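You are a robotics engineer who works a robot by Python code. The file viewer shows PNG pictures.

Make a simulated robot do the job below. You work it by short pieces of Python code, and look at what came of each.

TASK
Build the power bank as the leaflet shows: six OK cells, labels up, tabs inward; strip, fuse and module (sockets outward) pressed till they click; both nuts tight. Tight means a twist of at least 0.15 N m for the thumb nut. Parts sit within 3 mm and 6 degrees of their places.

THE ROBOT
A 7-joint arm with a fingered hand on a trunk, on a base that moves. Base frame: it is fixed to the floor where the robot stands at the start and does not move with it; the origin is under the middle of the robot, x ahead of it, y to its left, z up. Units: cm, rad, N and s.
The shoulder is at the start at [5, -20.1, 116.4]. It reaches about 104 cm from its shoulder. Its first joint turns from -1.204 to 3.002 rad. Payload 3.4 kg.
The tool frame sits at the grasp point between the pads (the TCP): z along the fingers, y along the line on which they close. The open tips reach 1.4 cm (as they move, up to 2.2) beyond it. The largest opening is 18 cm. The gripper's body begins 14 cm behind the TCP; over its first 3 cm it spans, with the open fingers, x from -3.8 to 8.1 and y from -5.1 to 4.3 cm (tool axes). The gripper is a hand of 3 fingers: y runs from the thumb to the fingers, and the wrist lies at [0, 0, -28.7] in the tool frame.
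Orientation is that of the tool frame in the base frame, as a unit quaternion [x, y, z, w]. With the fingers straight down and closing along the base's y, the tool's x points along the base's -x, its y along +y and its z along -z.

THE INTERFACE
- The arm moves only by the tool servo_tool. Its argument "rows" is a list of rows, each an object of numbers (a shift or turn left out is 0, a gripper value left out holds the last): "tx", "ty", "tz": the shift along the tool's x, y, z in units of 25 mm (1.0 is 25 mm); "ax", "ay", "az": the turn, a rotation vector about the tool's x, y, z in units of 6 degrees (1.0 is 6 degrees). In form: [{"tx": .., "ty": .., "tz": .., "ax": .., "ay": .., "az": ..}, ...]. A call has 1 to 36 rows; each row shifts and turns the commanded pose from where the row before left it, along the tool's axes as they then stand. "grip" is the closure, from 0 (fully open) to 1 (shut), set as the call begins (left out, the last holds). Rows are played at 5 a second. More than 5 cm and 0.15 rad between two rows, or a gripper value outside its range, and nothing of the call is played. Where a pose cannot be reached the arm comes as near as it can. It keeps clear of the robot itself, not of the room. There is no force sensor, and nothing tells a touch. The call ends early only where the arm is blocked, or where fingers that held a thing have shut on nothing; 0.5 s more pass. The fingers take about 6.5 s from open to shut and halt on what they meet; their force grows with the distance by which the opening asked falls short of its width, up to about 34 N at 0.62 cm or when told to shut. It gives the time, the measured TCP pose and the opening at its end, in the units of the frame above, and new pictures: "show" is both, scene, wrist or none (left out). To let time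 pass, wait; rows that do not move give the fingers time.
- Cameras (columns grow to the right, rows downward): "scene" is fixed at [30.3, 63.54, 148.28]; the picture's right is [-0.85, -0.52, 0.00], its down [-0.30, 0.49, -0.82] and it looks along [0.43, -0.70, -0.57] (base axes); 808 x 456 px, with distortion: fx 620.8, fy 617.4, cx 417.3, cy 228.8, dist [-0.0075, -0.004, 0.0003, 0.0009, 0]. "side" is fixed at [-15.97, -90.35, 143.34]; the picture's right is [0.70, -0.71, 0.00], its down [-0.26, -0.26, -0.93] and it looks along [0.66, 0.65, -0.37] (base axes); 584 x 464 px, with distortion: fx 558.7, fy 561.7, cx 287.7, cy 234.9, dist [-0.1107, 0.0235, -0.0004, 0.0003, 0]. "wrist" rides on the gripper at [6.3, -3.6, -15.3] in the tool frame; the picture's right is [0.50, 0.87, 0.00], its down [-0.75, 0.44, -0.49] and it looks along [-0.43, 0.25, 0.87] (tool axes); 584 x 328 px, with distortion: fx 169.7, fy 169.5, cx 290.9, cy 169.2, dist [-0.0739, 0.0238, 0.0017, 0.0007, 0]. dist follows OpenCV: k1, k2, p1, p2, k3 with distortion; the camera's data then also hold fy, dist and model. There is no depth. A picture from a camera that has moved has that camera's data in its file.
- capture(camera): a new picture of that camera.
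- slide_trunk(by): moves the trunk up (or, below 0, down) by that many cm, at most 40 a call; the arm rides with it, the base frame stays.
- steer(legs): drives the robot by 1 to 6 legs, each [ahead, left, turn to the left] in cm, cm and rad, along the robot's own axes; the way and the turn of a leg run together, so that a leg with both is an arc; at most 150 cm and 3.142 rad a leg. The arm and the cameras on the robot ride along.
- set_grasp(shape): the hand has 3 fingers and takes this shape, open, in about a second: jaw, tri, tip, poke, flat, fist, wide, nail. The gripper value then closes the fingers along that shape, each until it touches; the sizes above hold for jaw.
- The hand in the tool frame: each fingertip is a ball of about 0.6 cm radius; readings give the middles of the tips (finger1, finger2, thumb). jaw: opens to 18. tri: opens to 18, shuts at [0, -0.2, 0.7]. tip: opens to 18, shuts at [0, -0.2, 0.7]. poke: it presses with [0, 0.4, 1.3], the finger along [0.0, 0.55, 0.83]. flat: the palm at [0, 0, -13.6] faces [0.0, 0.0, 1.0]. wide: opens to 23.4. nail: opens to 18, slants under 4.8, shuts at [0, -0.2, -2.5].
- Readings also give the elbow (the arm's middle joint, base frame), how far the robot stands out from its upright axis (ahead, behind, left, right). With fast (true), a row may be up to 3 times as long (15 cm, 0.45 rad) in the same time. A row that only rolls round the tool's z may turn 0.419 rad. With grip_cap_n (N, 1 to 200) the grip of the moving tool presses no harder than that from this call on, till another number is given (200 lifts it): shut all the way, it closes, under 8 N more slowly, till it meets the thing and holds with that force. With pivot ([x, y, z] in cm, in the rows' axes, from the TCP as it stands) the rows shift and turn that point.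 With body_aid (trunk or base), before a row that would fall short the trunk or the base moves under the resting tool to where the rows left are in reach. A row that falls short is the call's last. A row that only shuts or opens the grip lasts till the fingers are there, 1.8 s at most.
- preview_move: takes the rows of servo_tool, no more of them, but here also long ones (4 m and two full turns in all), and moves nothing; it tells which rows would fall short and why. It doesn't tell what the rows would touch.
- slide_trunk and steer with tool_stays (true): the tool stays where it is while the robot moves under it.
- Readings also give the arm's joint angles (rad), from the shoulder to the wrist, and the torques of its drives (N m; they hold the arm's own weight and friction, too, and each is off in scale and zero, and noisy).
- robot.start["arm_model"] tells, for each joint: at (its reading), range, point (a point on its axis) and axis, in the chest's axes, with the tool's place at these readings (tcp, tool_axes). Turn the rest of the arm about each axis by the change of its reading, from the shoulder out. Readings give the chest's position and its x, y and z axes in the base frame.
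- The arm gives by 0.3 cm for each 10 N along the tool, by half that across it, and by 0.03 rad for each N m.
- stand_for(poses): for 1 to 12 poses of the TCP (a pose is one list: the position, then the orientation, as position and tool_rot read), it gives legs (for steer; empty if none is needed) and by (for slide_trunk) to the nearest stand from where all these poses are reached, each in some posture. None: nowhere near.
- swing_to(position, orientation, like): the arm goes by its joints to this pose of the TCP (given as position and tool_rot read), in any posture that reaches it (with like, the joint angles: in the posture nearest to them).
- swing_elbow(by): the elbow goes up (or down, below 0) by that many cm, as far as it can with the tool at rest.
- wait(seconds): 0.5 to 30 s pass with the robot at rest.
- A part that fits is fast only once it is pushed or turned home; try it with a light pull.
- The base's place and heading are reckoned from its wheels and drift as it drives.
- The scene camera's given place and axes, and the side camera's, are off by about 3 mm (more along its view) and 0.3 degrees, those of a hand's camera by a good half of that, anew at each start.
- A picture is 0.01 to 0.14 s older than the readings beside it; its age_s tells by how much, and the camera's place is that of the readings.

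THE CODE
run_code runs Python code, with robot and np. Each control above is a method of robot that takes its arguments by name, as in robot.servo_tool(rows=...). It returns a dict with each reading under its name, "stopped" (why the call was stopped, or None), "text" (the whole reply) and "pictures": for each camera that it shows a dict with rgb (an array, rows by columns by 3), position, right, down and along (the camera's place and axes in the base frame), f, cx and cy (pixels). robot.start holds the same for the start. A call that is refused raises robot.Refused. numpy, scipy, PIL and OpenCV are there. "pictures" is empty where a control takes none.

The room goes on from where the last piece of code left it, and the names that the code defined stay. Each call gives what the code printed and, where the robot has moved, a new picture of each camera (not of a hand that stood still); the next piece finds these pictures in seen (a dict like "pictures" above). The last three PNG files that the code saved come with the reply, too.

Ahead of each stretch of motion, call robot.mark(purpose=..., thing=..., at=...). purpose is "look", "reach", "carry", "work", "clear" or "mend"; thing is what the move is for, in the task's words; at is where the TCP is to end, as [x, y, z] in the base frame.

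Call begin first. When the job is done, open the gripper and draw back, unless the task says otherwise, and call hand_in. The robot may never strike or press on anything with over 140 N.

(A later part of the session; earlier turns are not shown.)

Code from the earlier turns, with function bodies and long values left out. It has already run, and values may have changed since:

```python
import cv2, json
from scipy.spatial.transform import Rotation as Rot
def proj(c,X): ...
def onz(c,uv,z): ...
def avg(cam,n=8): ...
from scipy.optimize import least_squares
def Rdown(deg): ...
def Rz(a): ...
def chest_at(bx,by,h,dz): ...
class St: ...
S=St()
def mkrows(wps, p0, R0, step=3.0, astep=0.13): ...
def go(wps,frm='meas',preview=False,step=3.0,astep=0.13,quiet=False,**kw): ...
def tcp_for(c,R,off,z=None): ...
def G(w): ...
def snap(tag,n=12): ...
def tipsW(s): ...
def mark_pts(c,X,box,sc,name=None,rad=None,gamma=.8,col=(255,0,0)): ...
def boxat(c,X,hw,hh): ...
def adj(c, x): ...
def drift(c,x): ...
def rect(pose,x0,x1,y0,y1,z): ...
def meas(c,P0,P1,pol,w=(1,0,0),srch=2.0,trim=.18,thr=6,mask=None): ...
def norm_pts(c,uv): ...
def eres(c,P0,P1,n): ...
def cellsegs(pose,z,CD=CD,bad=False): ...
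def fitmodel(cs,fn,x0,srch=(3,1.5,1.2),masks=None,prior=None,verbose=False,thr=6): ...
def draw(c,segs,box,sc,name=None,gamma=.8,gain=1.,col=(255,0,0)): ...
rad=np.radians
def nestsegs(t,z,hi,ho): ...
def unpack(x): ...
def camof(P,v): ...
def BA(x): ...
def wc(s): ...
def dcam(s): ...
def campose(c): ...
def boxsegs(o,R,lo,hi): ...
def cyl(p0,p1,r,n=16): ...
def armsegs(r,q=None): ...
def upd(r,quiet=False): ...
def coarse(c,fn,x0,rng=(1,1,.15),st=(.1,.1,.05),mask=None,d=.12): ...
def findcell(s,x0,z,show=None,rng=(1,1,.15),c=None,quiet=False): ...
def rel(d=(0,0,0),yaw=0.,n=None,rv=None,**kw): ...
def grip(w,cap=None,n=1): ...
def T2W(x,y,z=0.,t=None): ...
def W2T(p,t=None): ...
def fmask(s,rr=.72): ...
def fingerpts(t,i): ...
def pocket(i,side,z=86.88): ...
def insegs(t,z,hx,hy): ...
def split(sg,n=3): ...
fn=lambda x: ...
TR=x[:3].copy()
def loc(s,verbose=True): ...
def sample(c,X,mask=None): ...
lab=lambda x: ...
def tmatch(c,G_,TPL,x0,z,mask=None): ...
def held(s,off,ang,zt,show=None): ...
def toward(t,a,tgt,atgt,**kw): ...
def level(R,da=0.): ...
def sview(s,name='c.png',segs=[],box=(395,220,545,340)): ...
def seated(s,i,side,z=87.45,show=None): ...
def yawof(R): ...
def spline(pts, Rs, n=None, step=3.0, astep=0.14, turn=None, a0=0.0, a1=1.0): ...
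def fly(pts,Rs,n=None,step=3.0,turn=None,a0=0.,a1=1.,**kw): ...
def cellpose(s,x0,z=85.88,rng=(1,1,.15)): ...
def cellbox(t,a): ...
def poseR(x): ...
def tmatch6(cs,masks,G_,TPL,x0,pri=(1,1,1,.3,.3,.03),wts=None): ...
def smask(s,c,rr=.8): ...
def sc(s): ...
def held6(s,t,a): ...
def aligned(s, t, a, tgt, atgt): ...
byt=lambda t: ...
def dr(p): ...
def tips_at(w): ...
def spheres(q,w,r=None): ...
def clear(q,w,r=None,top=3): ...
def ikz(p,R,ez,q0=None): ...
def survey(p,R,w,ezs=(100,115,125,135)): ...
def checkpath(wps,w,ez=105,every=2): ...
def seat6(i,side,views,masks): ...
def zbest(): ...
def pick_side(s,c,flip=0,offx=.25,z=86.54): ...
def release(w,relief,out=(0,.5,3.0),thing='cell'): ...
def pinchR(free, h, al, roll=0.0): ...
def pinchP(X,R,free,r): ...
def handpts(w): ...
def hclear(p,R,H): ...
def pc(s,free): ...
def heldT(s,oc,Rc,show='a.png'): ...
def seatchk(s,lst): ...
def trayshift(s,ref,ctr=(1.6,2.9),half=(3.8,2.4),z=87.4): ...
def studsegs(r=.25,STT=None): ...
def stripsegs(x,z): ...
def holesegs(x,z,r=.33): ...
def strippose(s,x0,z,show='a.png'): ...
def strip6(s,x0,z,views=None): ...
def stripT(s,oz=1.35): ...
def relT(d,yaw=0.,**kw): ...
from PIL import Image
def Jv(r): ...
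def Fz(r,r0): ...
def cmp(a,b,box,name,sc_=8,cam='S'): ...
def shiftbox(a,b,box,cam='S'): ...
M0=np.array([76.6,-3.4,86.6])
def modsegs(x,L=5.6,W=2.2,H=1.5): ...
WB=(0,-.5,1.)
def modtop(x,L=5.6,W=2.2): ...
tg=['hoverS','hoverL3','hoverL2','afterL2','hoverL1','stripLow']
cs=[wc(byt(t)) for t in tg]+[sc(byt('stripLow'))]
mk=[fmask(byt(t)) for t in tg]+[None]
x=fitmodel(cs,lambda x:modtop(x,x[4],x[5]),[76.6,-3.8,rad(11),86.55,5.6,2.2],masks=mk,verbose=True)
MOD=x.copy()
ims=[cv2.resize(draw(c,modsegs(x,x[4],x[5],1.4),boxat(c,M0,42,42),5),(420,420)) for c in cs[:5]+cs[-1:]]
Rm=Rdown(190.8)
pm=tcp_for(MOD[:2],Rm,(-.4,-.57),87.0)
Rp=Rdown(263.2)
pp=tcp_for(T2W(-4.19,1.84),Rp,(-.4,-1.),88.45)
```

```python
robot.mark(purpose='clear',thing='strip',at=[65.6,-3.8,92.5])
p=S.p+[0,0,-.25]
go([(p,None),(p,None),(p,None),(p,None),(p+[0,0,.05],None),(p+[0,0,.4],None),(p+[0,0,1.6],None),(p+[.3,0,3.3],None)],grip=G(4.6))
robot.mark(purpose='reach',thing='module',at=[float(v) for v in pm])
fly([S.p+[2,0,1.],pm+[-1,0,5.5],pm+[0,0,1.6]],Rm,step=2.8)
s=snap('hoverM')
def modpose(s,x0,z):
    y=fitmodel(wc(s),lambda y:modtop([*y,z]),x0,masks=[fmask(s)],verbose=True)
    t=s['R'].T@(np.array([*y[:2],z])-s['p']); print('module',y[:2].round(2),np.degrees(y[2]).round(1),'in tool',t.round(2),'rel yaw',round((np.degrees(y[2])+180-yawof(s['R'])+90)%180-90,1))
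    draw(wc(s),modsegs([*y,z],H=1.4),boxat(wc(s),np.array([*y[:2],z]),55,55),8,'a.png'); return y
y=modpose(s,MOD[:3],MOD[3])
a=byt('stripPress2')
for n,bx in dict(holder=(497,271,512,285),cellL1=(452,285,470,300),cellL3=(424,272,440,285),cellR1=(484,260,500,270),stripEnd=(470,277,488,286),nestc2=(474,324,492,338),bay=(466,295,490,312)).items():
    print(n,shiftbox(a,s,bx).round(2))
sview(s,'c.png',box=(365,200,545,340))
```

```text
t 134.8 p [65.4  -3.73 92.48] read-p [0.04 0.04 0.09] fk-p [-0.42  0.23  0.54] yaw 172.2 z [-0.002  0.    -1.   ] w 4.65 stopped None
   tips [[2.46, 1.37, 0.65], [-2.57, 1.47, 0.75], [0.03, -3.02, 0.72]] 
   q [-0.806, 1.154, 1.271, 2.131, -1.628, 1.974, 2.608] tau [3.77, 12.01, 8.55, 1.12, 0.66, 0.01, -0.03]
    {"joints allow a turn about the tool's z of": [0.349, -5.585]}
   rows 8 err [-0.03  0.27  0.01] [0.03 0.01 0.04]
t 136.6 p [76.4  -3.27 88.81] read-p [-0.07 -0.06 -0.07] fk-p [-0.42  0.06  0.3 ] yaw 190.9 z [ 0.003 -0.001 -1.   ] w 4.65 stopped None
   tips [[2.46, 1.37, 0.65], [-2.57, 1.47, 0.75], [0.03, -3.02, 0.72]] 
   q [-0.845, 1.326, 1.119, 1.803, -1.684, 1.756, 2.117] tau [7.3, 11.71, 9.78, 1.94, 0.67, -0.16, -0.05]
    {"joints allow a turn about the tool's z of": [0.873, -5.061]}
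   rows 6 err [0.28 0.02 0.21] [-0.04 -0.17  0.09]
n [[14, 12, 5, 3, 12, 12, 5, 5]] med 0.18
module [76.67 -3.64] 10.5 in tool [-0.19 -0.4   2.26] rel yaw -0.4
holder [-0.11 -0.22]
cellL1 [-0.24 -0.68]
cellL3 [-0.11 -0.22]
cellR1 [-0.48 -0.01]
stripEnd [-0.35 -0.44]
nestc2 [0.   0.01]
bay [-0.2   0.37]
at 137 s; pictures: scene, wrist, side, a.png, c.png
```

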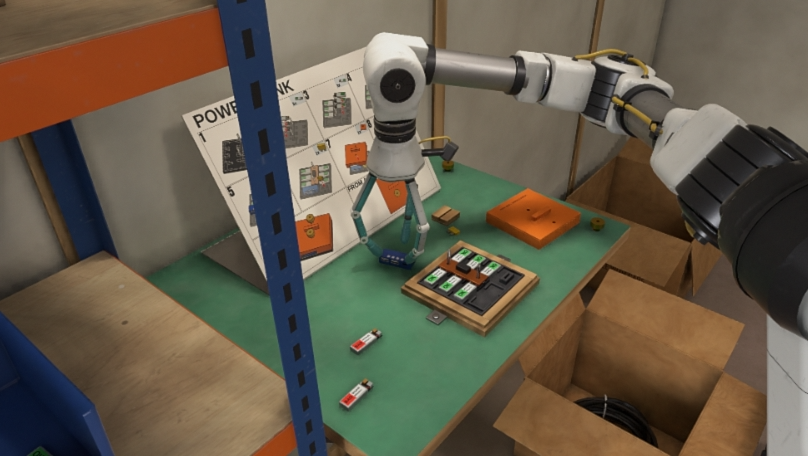

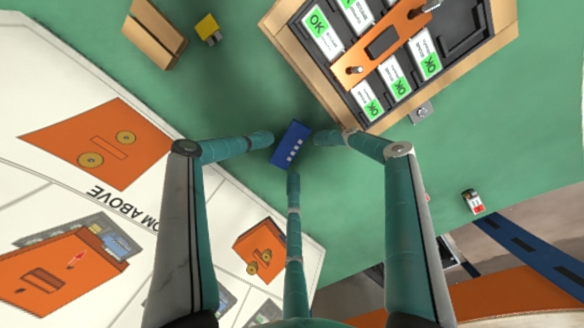

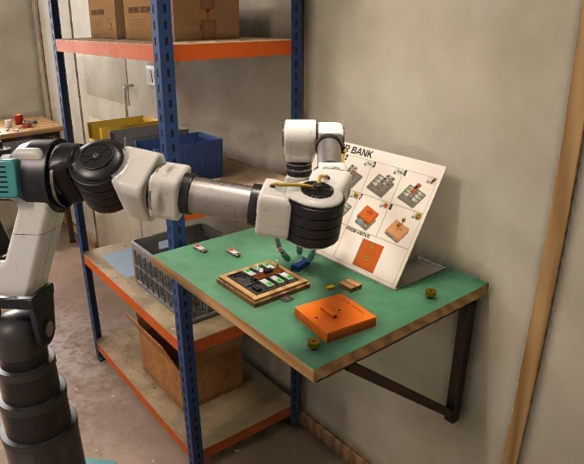

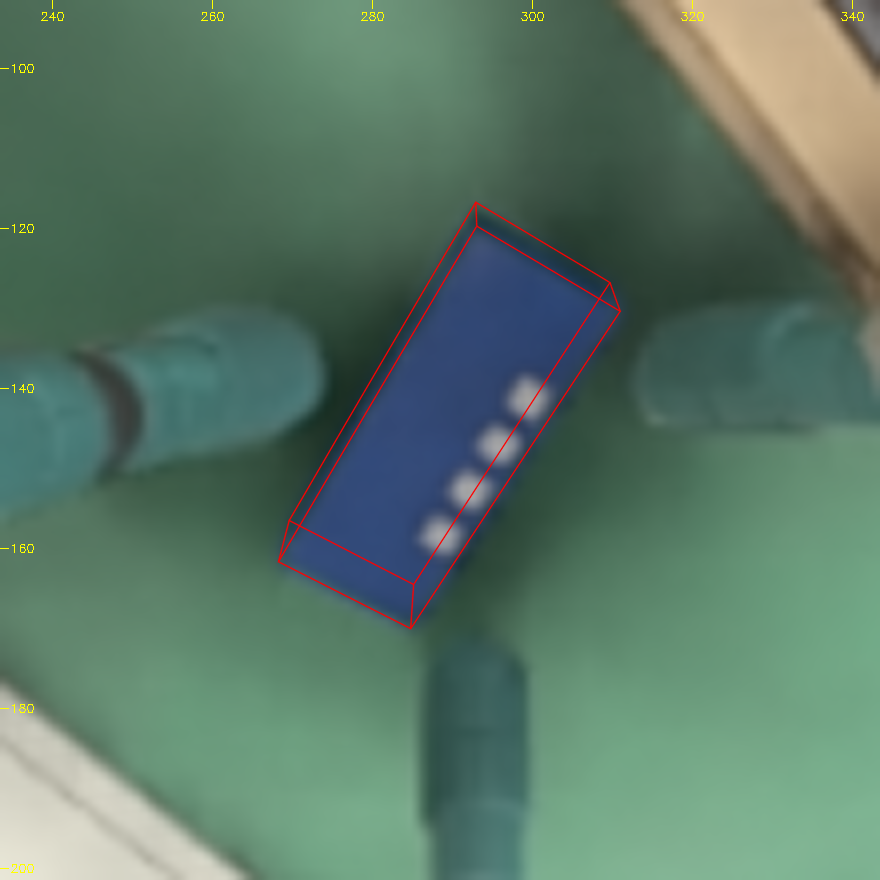

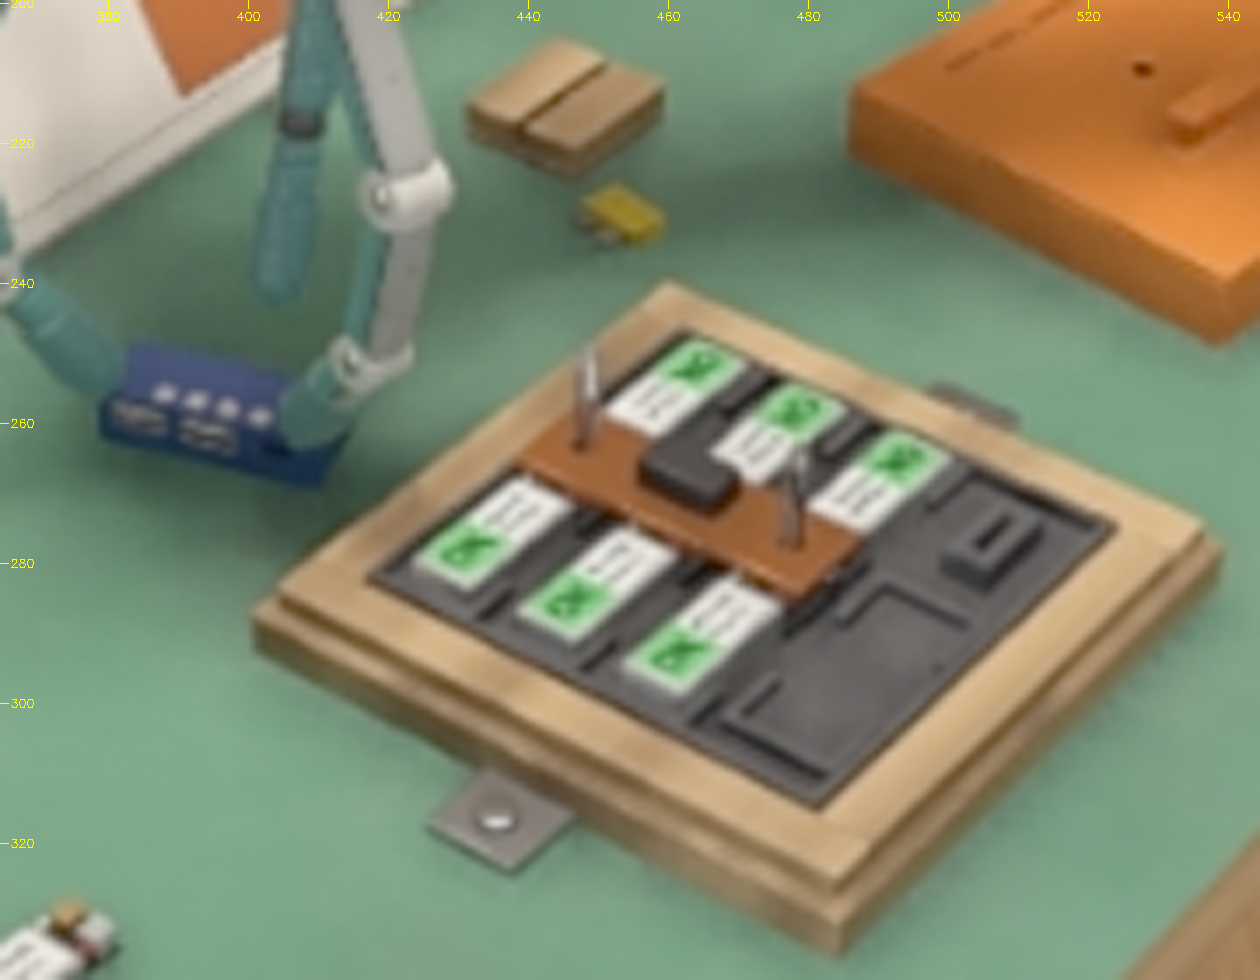

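```python
d=S.R@np.array([-.52,.25,0]); d[2]=0
go([(S.p+d+[0,0,-.7],Rz(rad(-.3))@S.R),(S.p+d+[0,0,-1.84],None,.7)])
s=snap('atM'); y=modpose(s,y,MOD[3])
if abs(zbest()-86.93)<.15:
    grip(2.3,10,n=4)
    s=snap('gripM'); y=modpose(s,y,MOD[3])
sview(s,'c.png',box=(365,225,435,285))
```

```text
t 137.6 p [76.68 -3.09 86.79] read-p [-0.11  0.08  0.08] fk-p [-0.4   0.24  0.46] yaw 190.4 z [ 0.003  0.001 -1.   ] w 4.65 stopped None
   tips [[2.46, 1.37, 0.65], [-2.57, 1.47, 0.75], [0.03, -3.02, 0.72]] 
   q [-0.852, 1.333, 1.072, 1.792, -1.689, 1.703, 2.126] tau [7.1, 12.35, 9.94, 1.28, 0.73, -0.19, -0.04]
    {"joints allow a turn about the tool's z of": [0.873, -5.061]}
   rows 3 err [-0.18 -0.16 -0.18] [ 0.07 -0.03 -0.19]
n [[16, 13, 5, 5, 12, 14, 6, 6]] med 0.11
module [76.64 -3.78] 10.7 in tool [ 0.17 -0.67  0.23] rel yaw 0.3
t 139.2 p [76.71 -3.08 86.82] read-p [-0.1   0.09  0.08] fk-p [-0.37  0.25  0.47] yaw 190.4 z [ 0.004  0.001 -1.   ] w 2.61 stopped None
   tips [[0.58, 0.75, 0.4], [-0.63, 0.8, 0.38], [-0.04, -2.1, 0.69]] 
   q [-0.852, 1.335, 1.072, 1.791, -1.689, 1.703, 2.126] tau [6.84, 11.96, 10.14, 1.71, 0.68, -0.11, 0.01]
    {"joints allow a turn about the tool's z of": [0.873, -5.061]}
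n [[13, 9, 5, 5, 4, 8, 5, 6]] med 0.19
module [76.66 -3.8 ] 9.4 in tool [ 0.18 -0.7   0.26] rel yaw -1.0
at 139 s; pictures: scene, wrist, side, a.png, c.png
```

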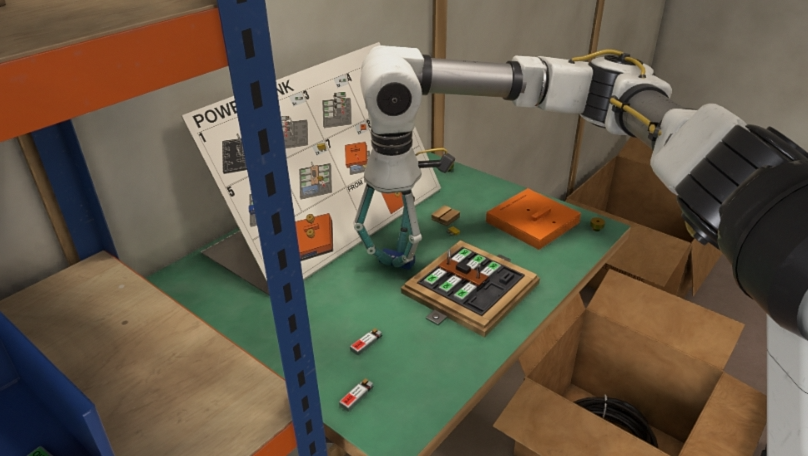

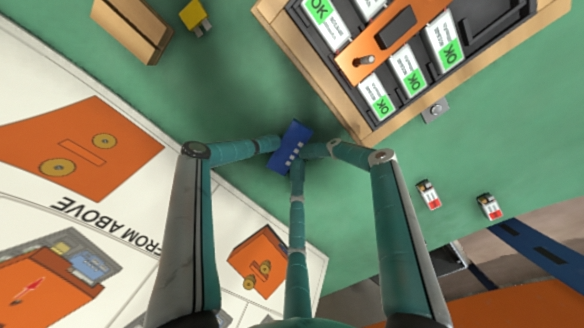

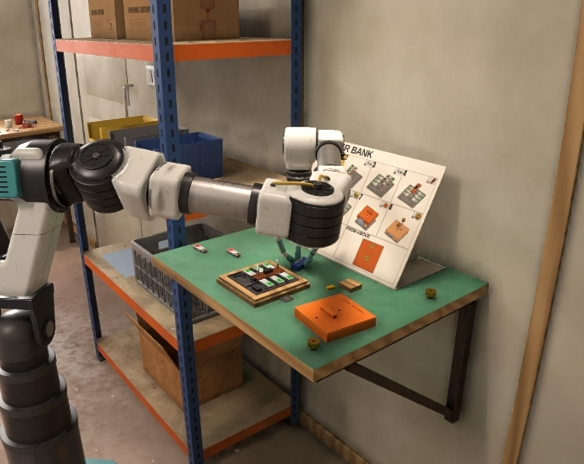

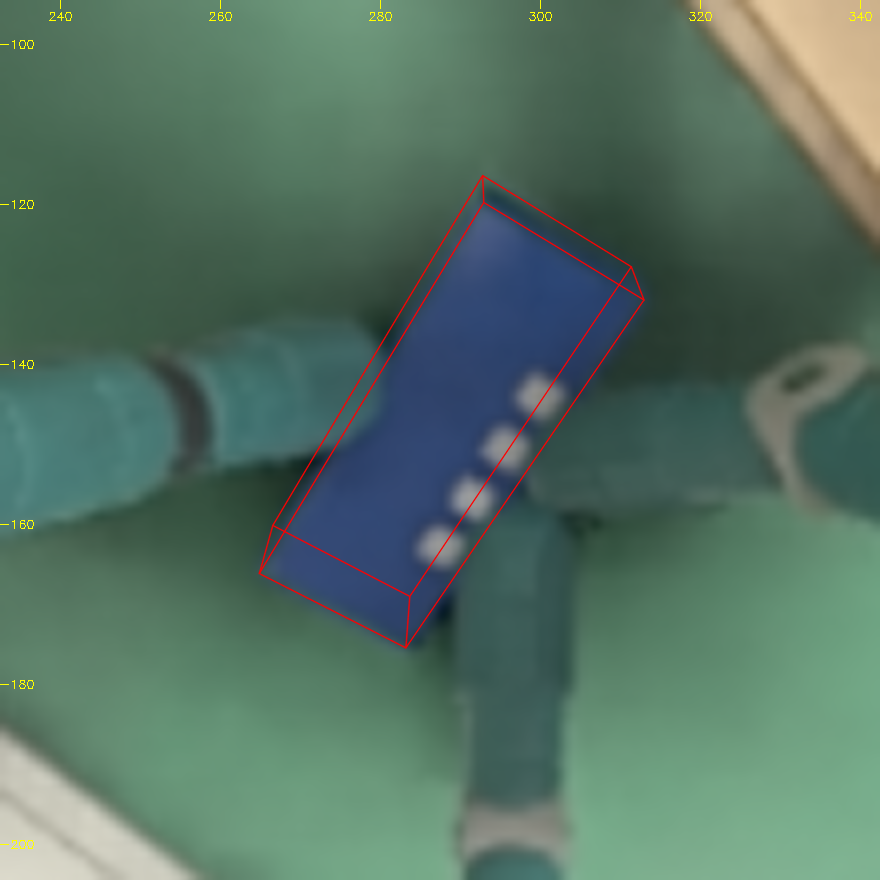

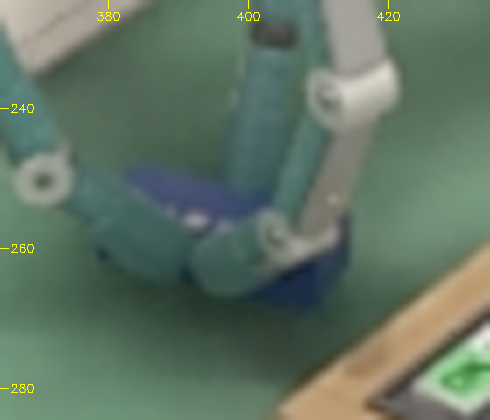

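```python
def leds(c,X,R=4):
    g=c['rgb'].astype(np.float32)[...,0]; o=[]
    for u in proj(c,X):
        for it in range(4):
            Y,Xx=np.mgrid[int(u[1])-R-1:int(u[1])+R+3,int(u[0])-R-1:int(u[0])+R+3]
            m=np.hypot(Xx-u[0],Y-u[1])<R; v=g[Y,Xx]; w=np.clip(v-(v[m].max()*.45+v[m].min()*.55),0,None)*m
            u=np.array([(w*Xx).sum(),(w*Y).sum()])/w.sum()
        o.append(u)
    return np.array(o)
LED0=np.array([[x,.65,0] for x in(-1.2,-.4,.4,1.2)])
for t in ['hoverL3','hoverL2','hoverM','atM']:
    q=byt(t); c=wc(q); yy=fitmodel(c,lambda y:modtop([*y,MOD[3]]),MOD[:3],masks=[fmask(q)]); o=np.array([*yy[:2],MOD[3]])
    U=leds(c,o+LED0@Rz(yy[2]).T); print(t,np.array([Rz(yy[2]).T@(onz(c,u,MOD[3])-o) for u in U])[:,:2].round(2).tolist())
```

```text
hoverL3 [[-1.17, 0.71], [-0.37, 0.7], [0.44, 0.71], [1.21, 0.71]]
hoverL2 [[-1.18, 0.68], [-0.39, 0.68], [0.41, 0.68], [1.21, 0.67]]
hoverM [[-1.14, 0.72], [-0.36, 0.73], [0.43, 0.73], [1.26, 0.74]]
atM [[-1.17, 0.71], [-0.37, 0.72], [0.43, 0.71], [1.22, 0.71]]
at 139 s; pictures: none, as the robot has not moved
```

```python
LED0=np.array([[x,.7,0.02] for x in(-1.2,-.4,.4,1.2)])
def boxedges(c,o,R,lo,hi,wtop,wsil,ptop=1,psil=1):
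    # top-face edges plus silhouette edges (inside to the left as seen from the camera)
    import itertools
    lo=np.array(lo,float);hi=np.array(hi,float); cl=R.T@(c['position']-o)
    vis=lambda ax,sd:(cl[ax]>hi[ax]) if sd else (cl[ax]<lo[ax])
    out=[]; ctr=(lo+hi)/2
    for ax in range(3):
        a,b=[i for i in range(3) if i!=ax]
        for sa,sb in itertools.product((0,1),repeat=2):
            P=np.zeros((2,3)); P[:,ax]=lo[ax],hi[ax]; P[:,a]=(hi if sa else lo)[a]; P[:,b]=(hi if sb else lo)[b]
            top=(b==2 and sb==1)
            va,vb=vis(a,sa),vis(b,sb)
            if not(top or va!=vb): continue
            inn=np.array([ctr[0],ctr[1],hi[2]]) if top else ctr
            if np.cross(P[1]-P[0],inn-P[0])@(cl-P[0])<0: P=P[::-1]
            out.append((P[0],P[1],ptop if top else psil,wtop if top else wsil))
    return out
def fit6(cs,loc_edges,x0,masks,pts=None,prior=(.3,.3,.3,3,3,3),srch=(3,1.5,1.2),wts=None,thr=5):
    x=np.array(x0,float); x0=x.copy()
    W=lambda x,E:[(x[:3]+poseR(x)@a,x[:3]+poseR(x)@b,p,w) for a,b,p,w in E]
    for sr in srch:
        E=[loc_edges(c,x) for c in cs]
        M=[[norm_pts(c,meas(c,a,b,p,w,sr,thr=thr,mask=m)) for a,b,p,w in W(x,e)] for c,e,m in zip(cs,E,masks)]
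        def f(x):
            o=[eres(c,a,b,n)*(1 if wts is None else wts[j]) for j,(c,e,m) in enumerate(zip(cs,E,M)) for (a,b,p,w),n in zip(W(x,e),m)]
            if pts is not None:
                for c,X,U,wt in pts: o.append((proj(c,x[:3]+X@poseR(x).T)-U).ravel()*wt)
            return np.concatenate(o+[(x-x0)*np.array(prior)])
        so=least_squares(f,x,loss='cauchy',f_scale=.3*sr); x=so.x
    print('   n',[sum(len(n) for n in m) for m in M],'med',np.median(np.abs(so.fun)).round(2))
    return x
MLO,MHI=[-2.8,-1.1,-1.4],[2.8,1.1,0]
def mod6(s,x0=None,intool=None):
    if x0 is None:
        o=s['p']+s['R']@intool[0]; Rr=s['R']@intool[1]; yw=np.arctan2(Rr[1,0],Rr[0,0]); e=Rot.from_matrix(Rz(-yw)@Rr).as_rotvec(); x0=[*o,yw,e[1],e[0]]
    x0=np.array(x0,float); cs=[wc(s),sc(s)]
    U=leds(cs[0],x0[:3]+LED0@poseR(x0).T)
    x=fit6(cs,lambda c,x:split(boxedges(c,x[:3],poseR(x),MLO,MHI,(-.3,-.4,1.),(0,-1.,1.)),2),x0,[fmask(s),smask(s,cs[1])],pts=[(cs[0],LED0,U,2.)])
    it=(s['R'].T@(x[:3]-s['p']),s['R'].T@poseR(x))
    print('module',x[:3].round(2),np.degrees(x[3:]).round(1),'in tool',it[0].round(2),'| tray',np.round(W2T(x[:3]),2).tolist(),round(np.degrees(x[3]-TR[2]),1))
    ims=[cv2.resize(draw(c,boxsegs(x[:3],poseR(x),MLO,MHI),boxat(c,x[:3],h,h),k),(800,800)) for c,h,k in zip(cs,(50,33),(8,12))]
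    Image.fromarray(np.hstack(ims)).save('a.png')
    return x,it
x,_=mod6(byt('atM'),[*MOD[:2],MOD[3],MOD[2],0,0])
x,IT=mod6(byt('gripM'),[*MOD[:2],MOD[3]+.1,MOD[2],0,0.05])
```

```text
n [113, 34] med 0.11
module [76.65 -3.78 86.52] [10.8 -0.   5.8] in tool [ 0.16 -0.66  0.27] | tray [13.21, 2.22, 86.52] 17.5
   n [85, 20] med 0.11
module [76.68 -3.8  86.57] [ 9.6 -1.   6.7] in tool [ 0.17 -0.7   0.24] | tray [13.24, 2.2, 86.57] 16.4
at 139 s; pictures: a.png
```

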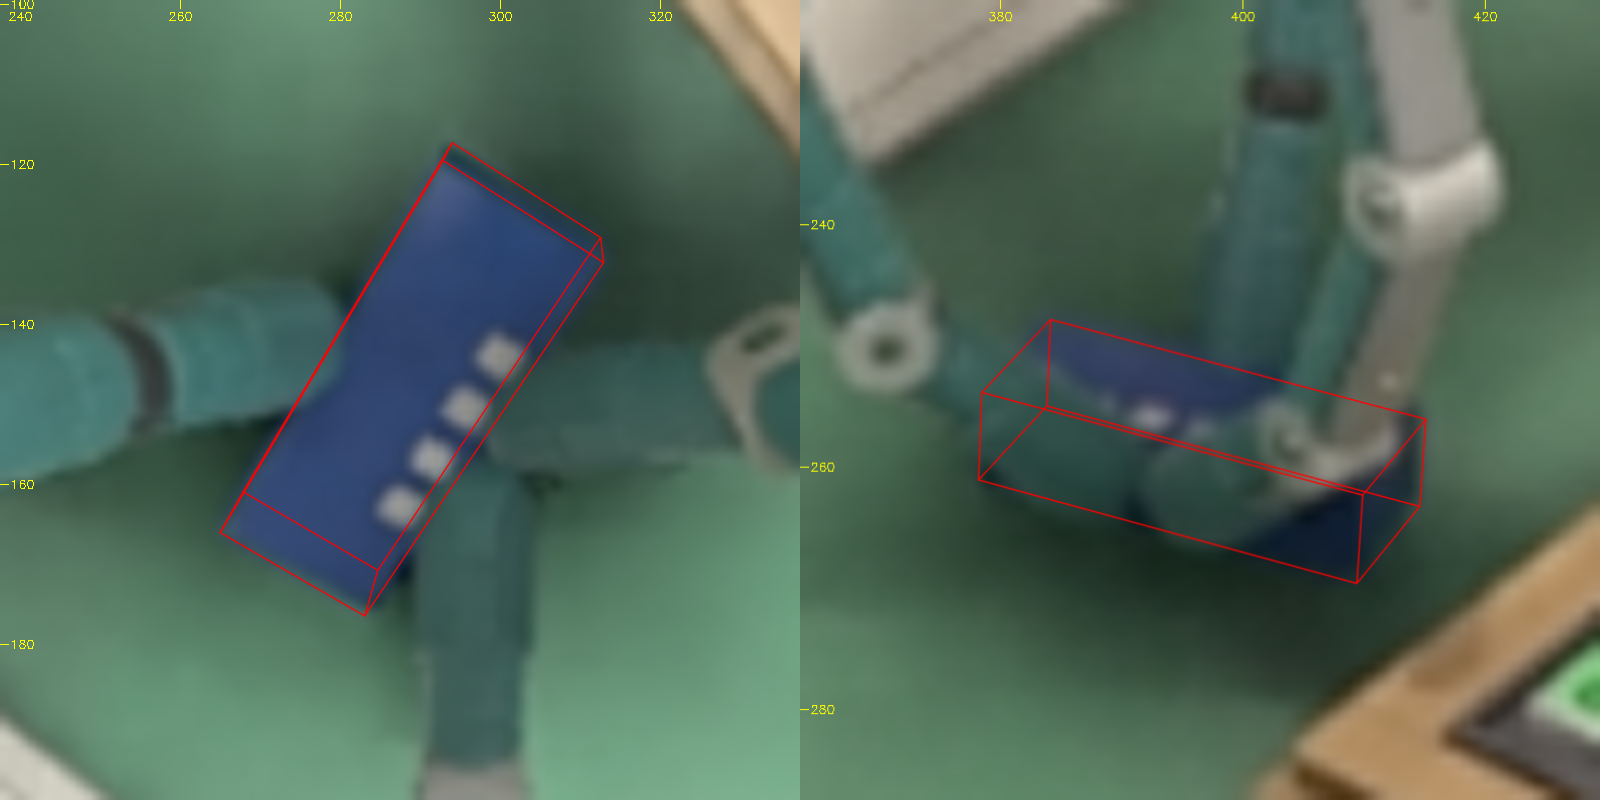

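```python
cmp(byt('atM'),byt('gripM'),(255,110,325,185),'a.png',8,'W')
cmp(byt('atM'),byt('gripM'),(370,235,425,278),'b.png',10,'S')
```

```text
at 139 s; pictures: a.png, b.png
```

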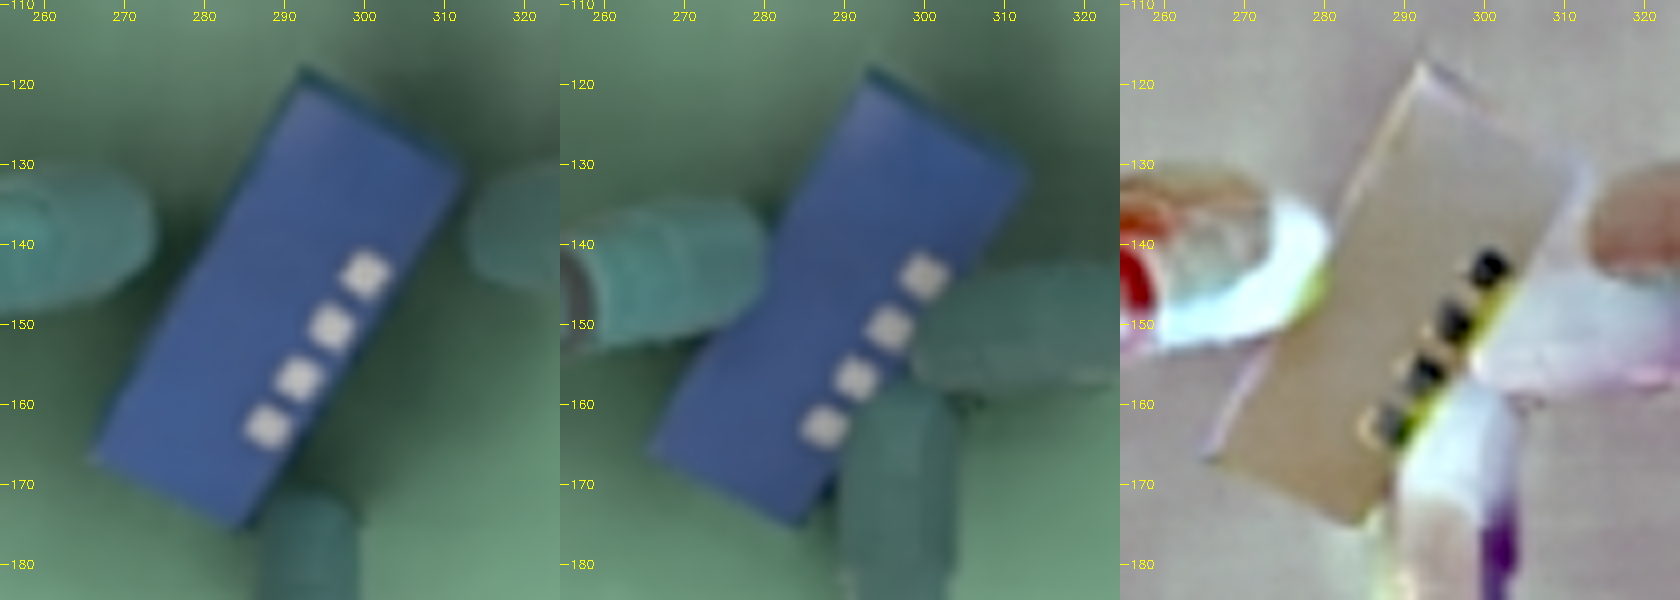

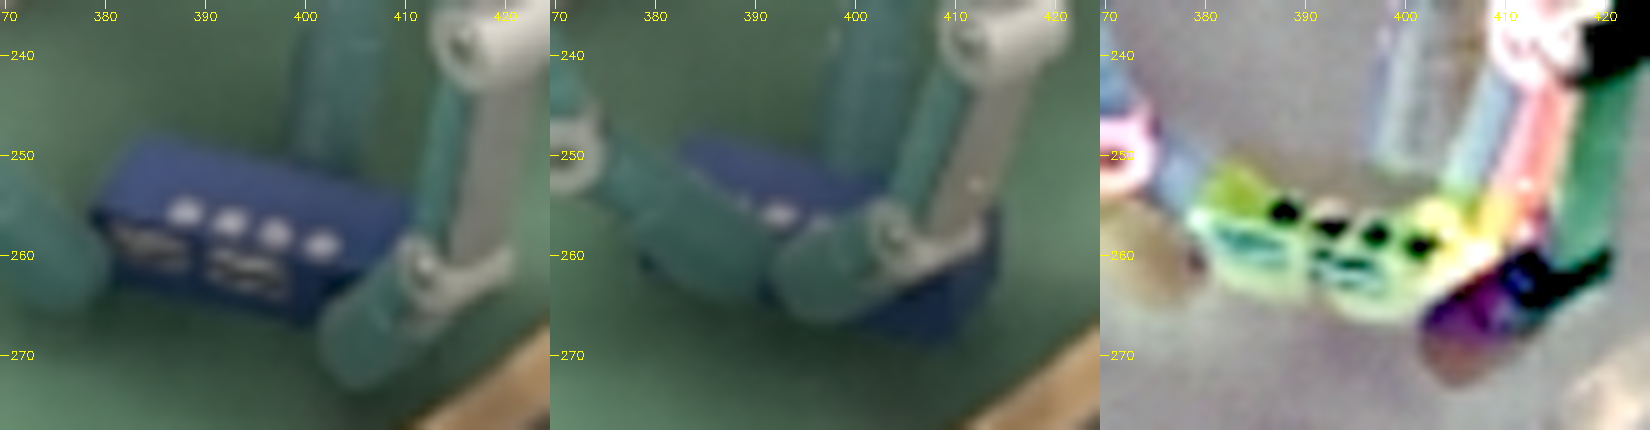

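```python
Rp=Rdown(264.2); pp=tcp_for(T2W(-4.19,1.84),Rp,(.18,-.7),88.3)
robot.mark(purpose='carry',thing='module',at=[float(v) for v in pp])
go([(S.p+[0,0,.5],None),(S.p+[0,0,1.5],None),(S.p+[-.2,0,3.],None)])
s=snap('liftM'); x,IT2=mod6(s,intool=IT)
cmp(byt('gripM'),s,(255,110,325,185),'b.png',8,'W')
```

```text
t 140.3 p [76.41 -3.09 89.82] read-p [ 0.13  0.09 -0.01] fk-p [-0.28  0.23  0.46] yaw 190.4 z [ 0.004  0.001 -1.   ] w 2.56 stopped None
   tips [[0.58, 0.75, 0.4], [-0.63, 0.8, 0.38], [-0.04, -2.1, 0.69]] 
   q [-0.819, 1.339, 1.121, 1.798, -1.676, 1.782, 2.131] tau [7.7, 12.86, 10.24, 1.36, 0.77, -0.04, 0.02]
    {"joints allow a turn about the tool's z of": [0.873, -5.061]}
   rows 3 err [-0.1  -0.01  0.01] [-0.   -0.    0.01]
   n [77, 24] med 0.12
module [76.42 -3.75 89.47] [10.2  1.2  6.1] in tool [ 0.11 -0.64  0.35] | tray [12.98, 2.22, 89.47] 16.9
at 140 s; pictures: scene, wrist, side, a.png, b.png
```

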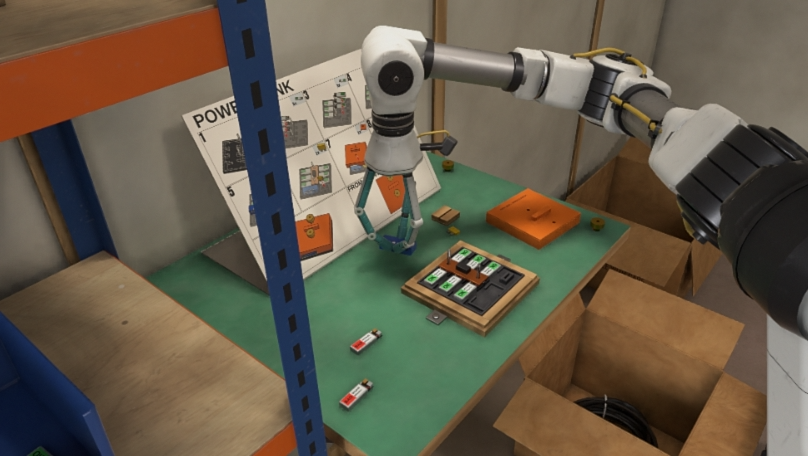

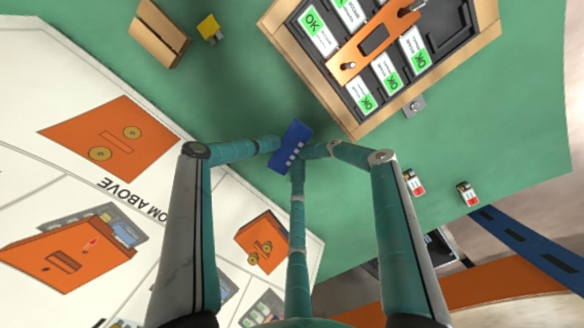

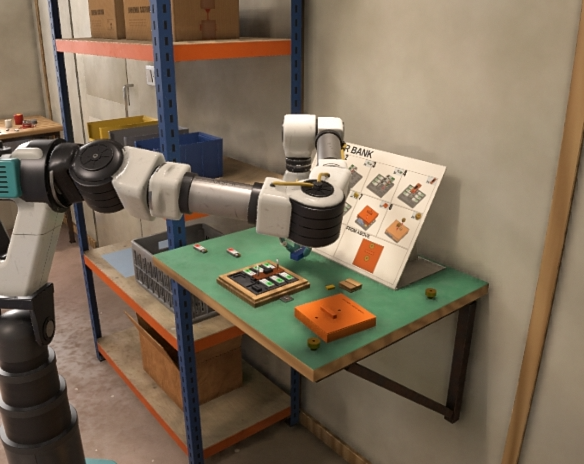

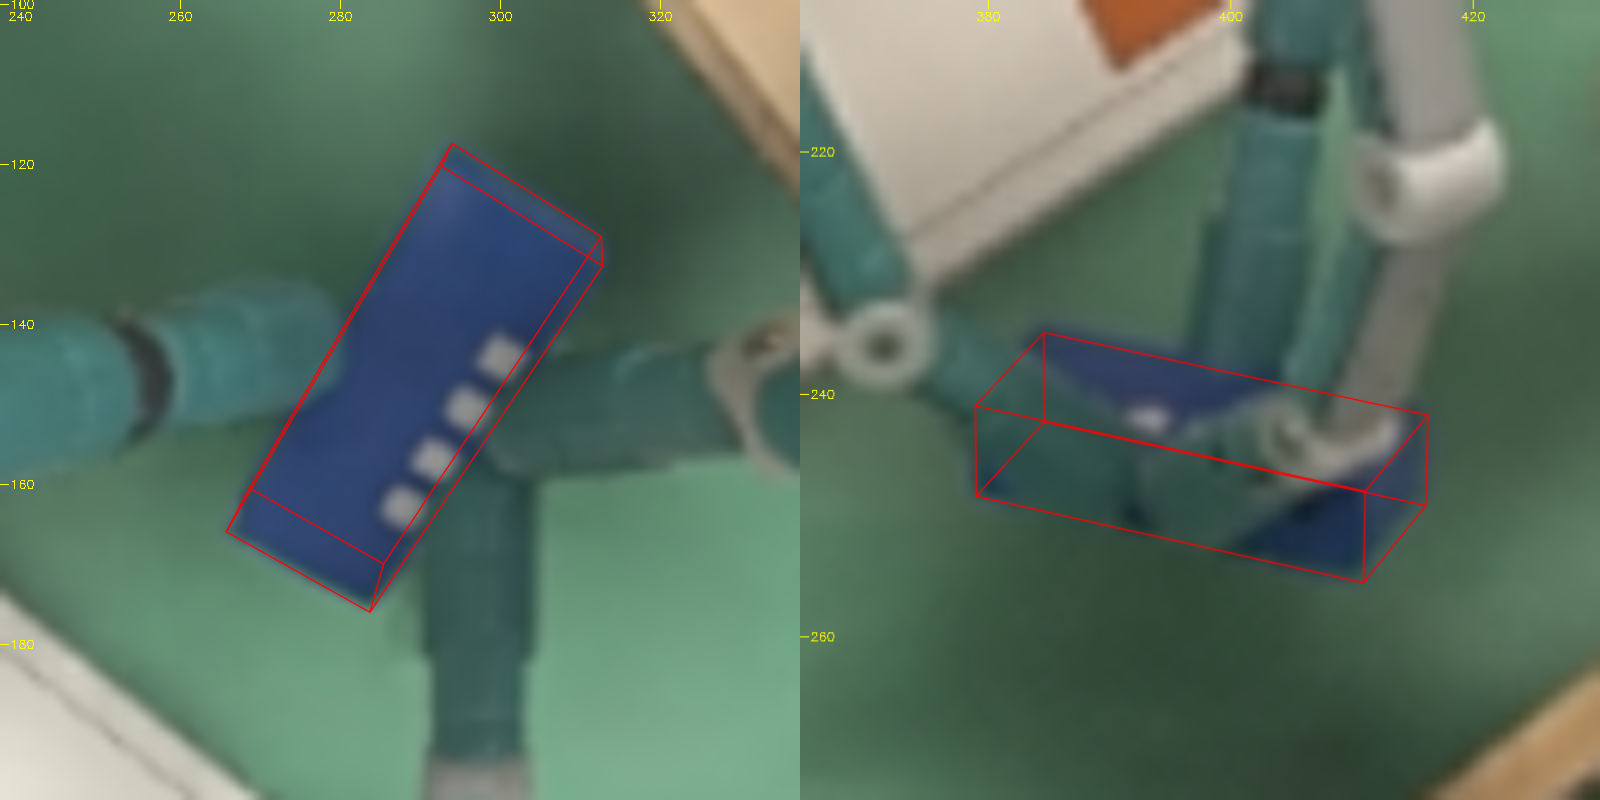

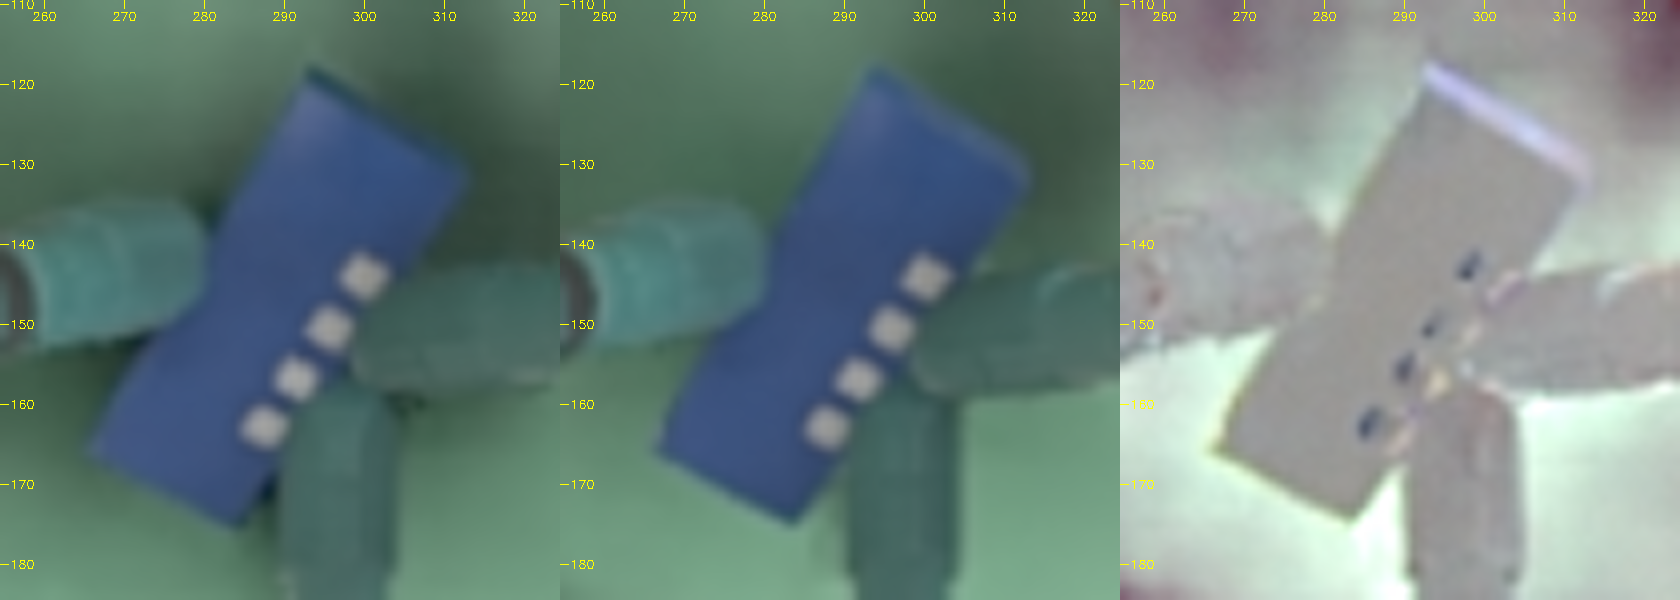

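```python
Rp=Rdown(263.6); pp=tcp_for(T2W(-4.22,1.84),Rp,(.14,-.66),88.3)
fly([S.p+[-1,.3,4.6],[66,-1,95.],pp+[-.6,0,6.],pp+[0,0,1.1]],Rp,step=2.8)
s=loc(snap('hoverBay')); x,IT3=mod6(s,intool=IT2)
def baysegs(z=87.05,c=(-4.19,1.84)): return rect(TR,c[0]-1.19,c[0]+1.19,c[1]-2.89,c[1]+2.89,z)+rect(TR,c[0]-1.39,c[0]+1.39,c[1]-3.09,c[1]+3.09,z)
draw(wc(s),baysegs(),boxat(wc(s),x[:3],60,50),9,'b.png',gamma=.65)
sview(s,'c.png',segs=baysegs(),box=(440,250,530,325))
```

```text
t 142.9 p [58.78 -1.69 89.25] read-p [-0.01 -0.14  0.17] fk-p [-0.38  0.03  0.32] yaw 263.7 z [ 0.001 -0.003 -1.   ] w 2.54 stopped None
   tips [[0.54, 0.9, 0.34], [-0.52, 0.93, 0.4], [-0.04, -2.1, 0.69]] 
   q [-0.829, 1.073, 1.211, 2.346, -1.639, 1.934, 1.155] tau [1.7, 9.4, 7.21, 1.66, 0.56, -0.22, -0.05]
    {"joints allow a turn about the tool's z of": [1.745, -4.014]}
   rows 11 err [ 0.13  0.19 -0.15] [-0.19 -0.06  0.14]
nest off [-0.1    0.09   0.002  0.006] tcp in tray [-4.66  2.11 89.25]
   n [88, 21] med 0.2
module [59.52 -2.01 88.96] [83.8 -0.1  5.9] in tool [ 0.16 -0.65  0.29] | tray [-4.01, 1.96, 88.96] 90.6
at 143 s; pictures: scene, wrist, side, a.png, b.png, c.png
```

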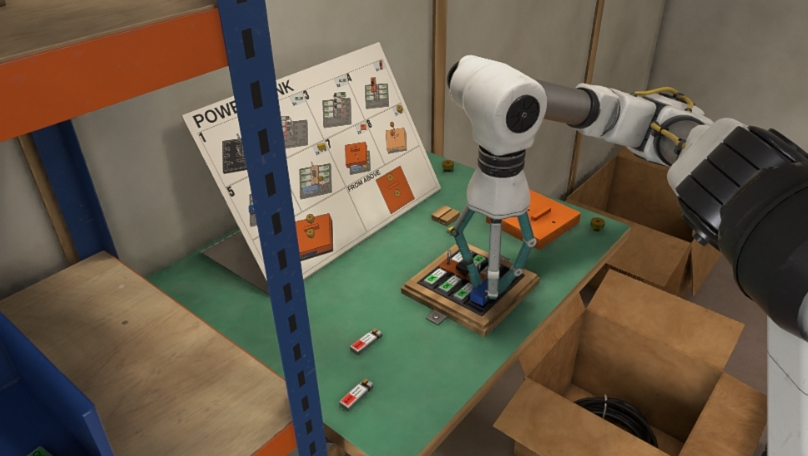

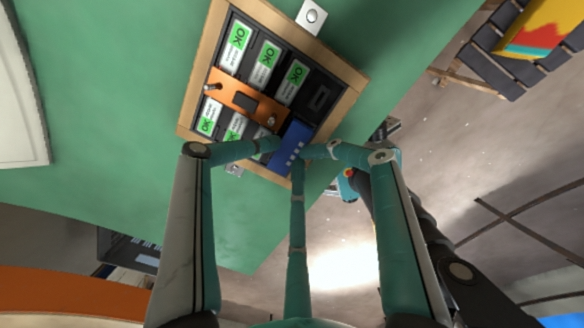

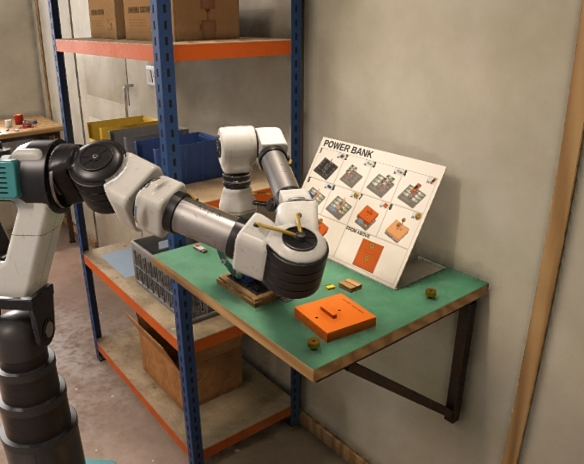

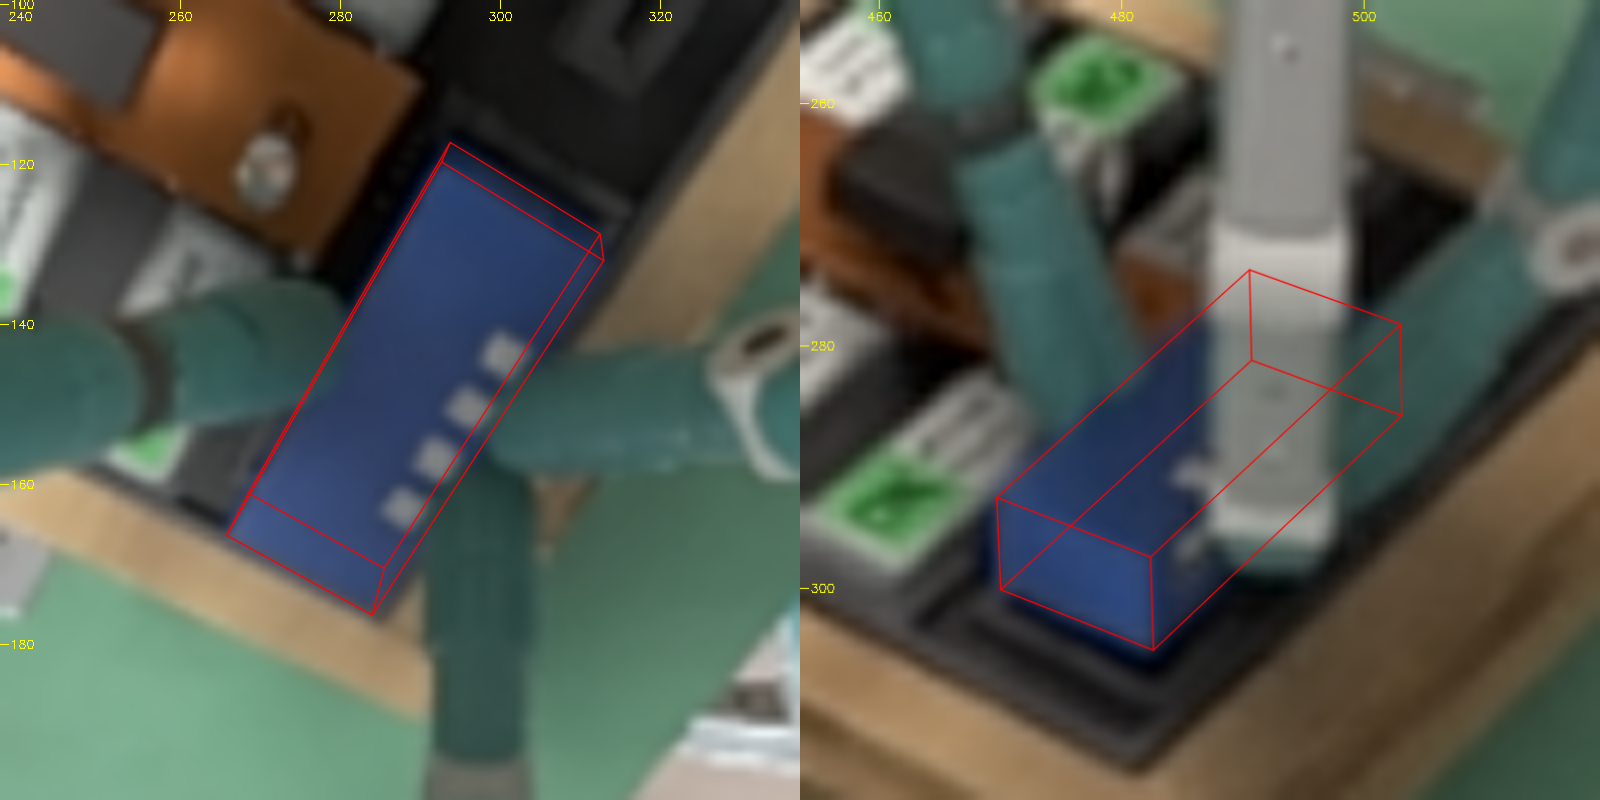

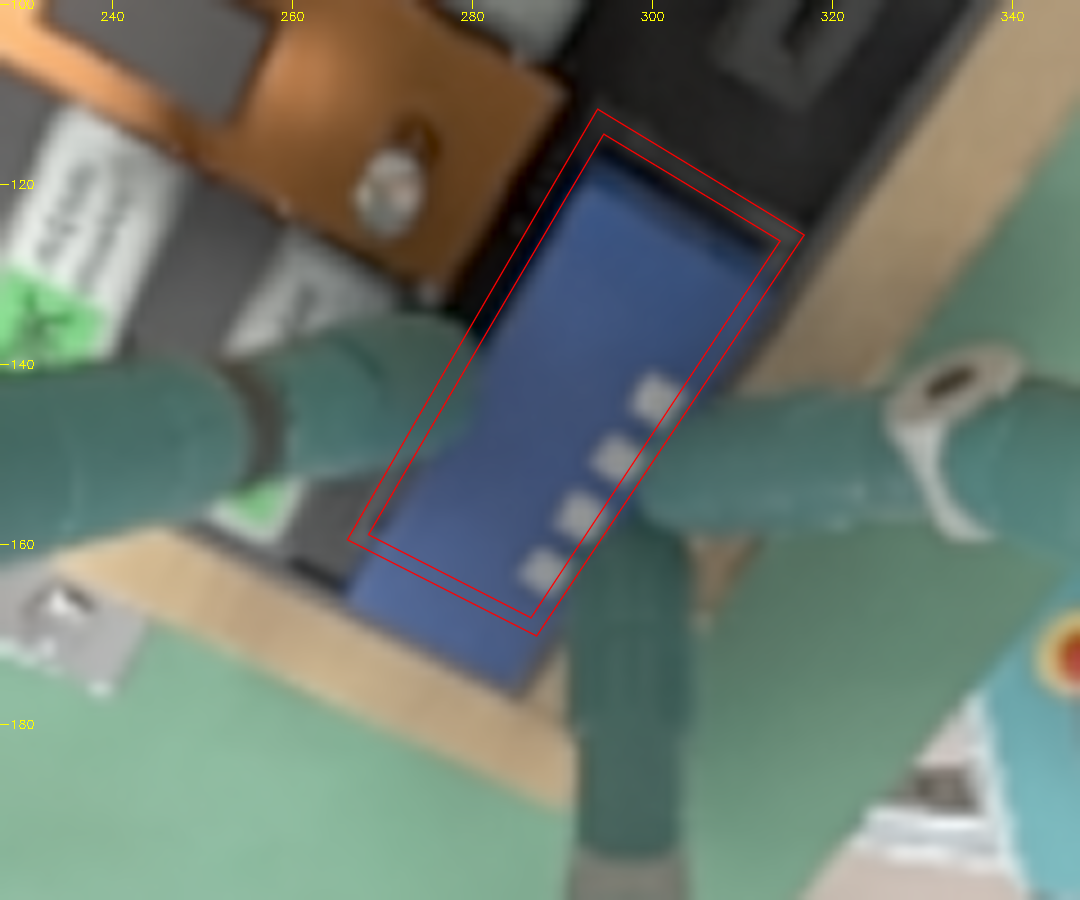

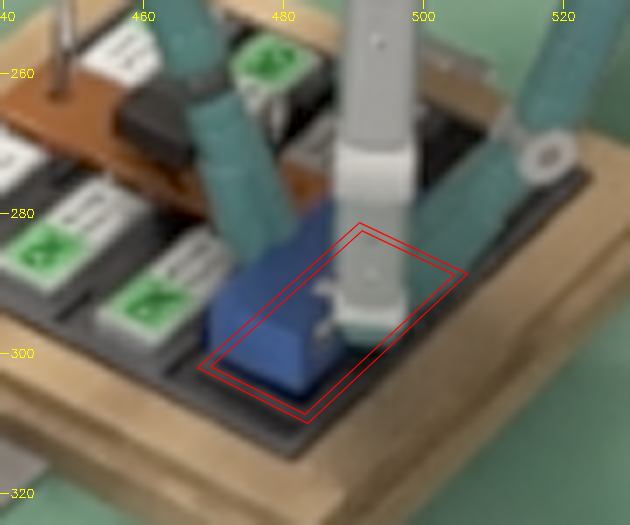

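```python
LUM=(.3,.59,.11)
def gray(c):
    d={k:v for k,v in c.items() if not k.startswith('g(')}; g=c['rgb'].astype(np.float32)@np.array(LUM,np.float32); d['rgb']=np.repeat(g[...,None],3,2); return d
s['S']=avg('scene',12)
x_=x.copy()
ims=[]
for ro in (None,0,3,6):
    if ro is not None: x_[5]=rad(ro)
    ims.append(draw(gray(sc(s)),[] if ro is None else boxsegs(x_[:3],poseR(x_),MLO,MHI),(464,284,492,312),16,gamma=.8,gain=2.5))
Image.fromarray(np.hstack(ims)).save('a.png')
draw(gray(wc(s)),baysegs()+studsegs()+rect(TR,-4.19-.57,-4.19+.57,-3.58-1.15,-3.58+1.15,87.4),(255,80,335,140),14,'b.png',gamma=.7,gain=2.5)
print(trayshift(byt('hoverM'),byt('afterR1')),trayshift(byt('hoverM'),byt('hoverS')))
```

```text
(array([-0.0085771 , -0.01069373], dtype=float32), 0.923) (array([-0.01369461,  0.00839587], dtype=float32), 0.902)
at 143 s; pictures: a.png, b.png
```

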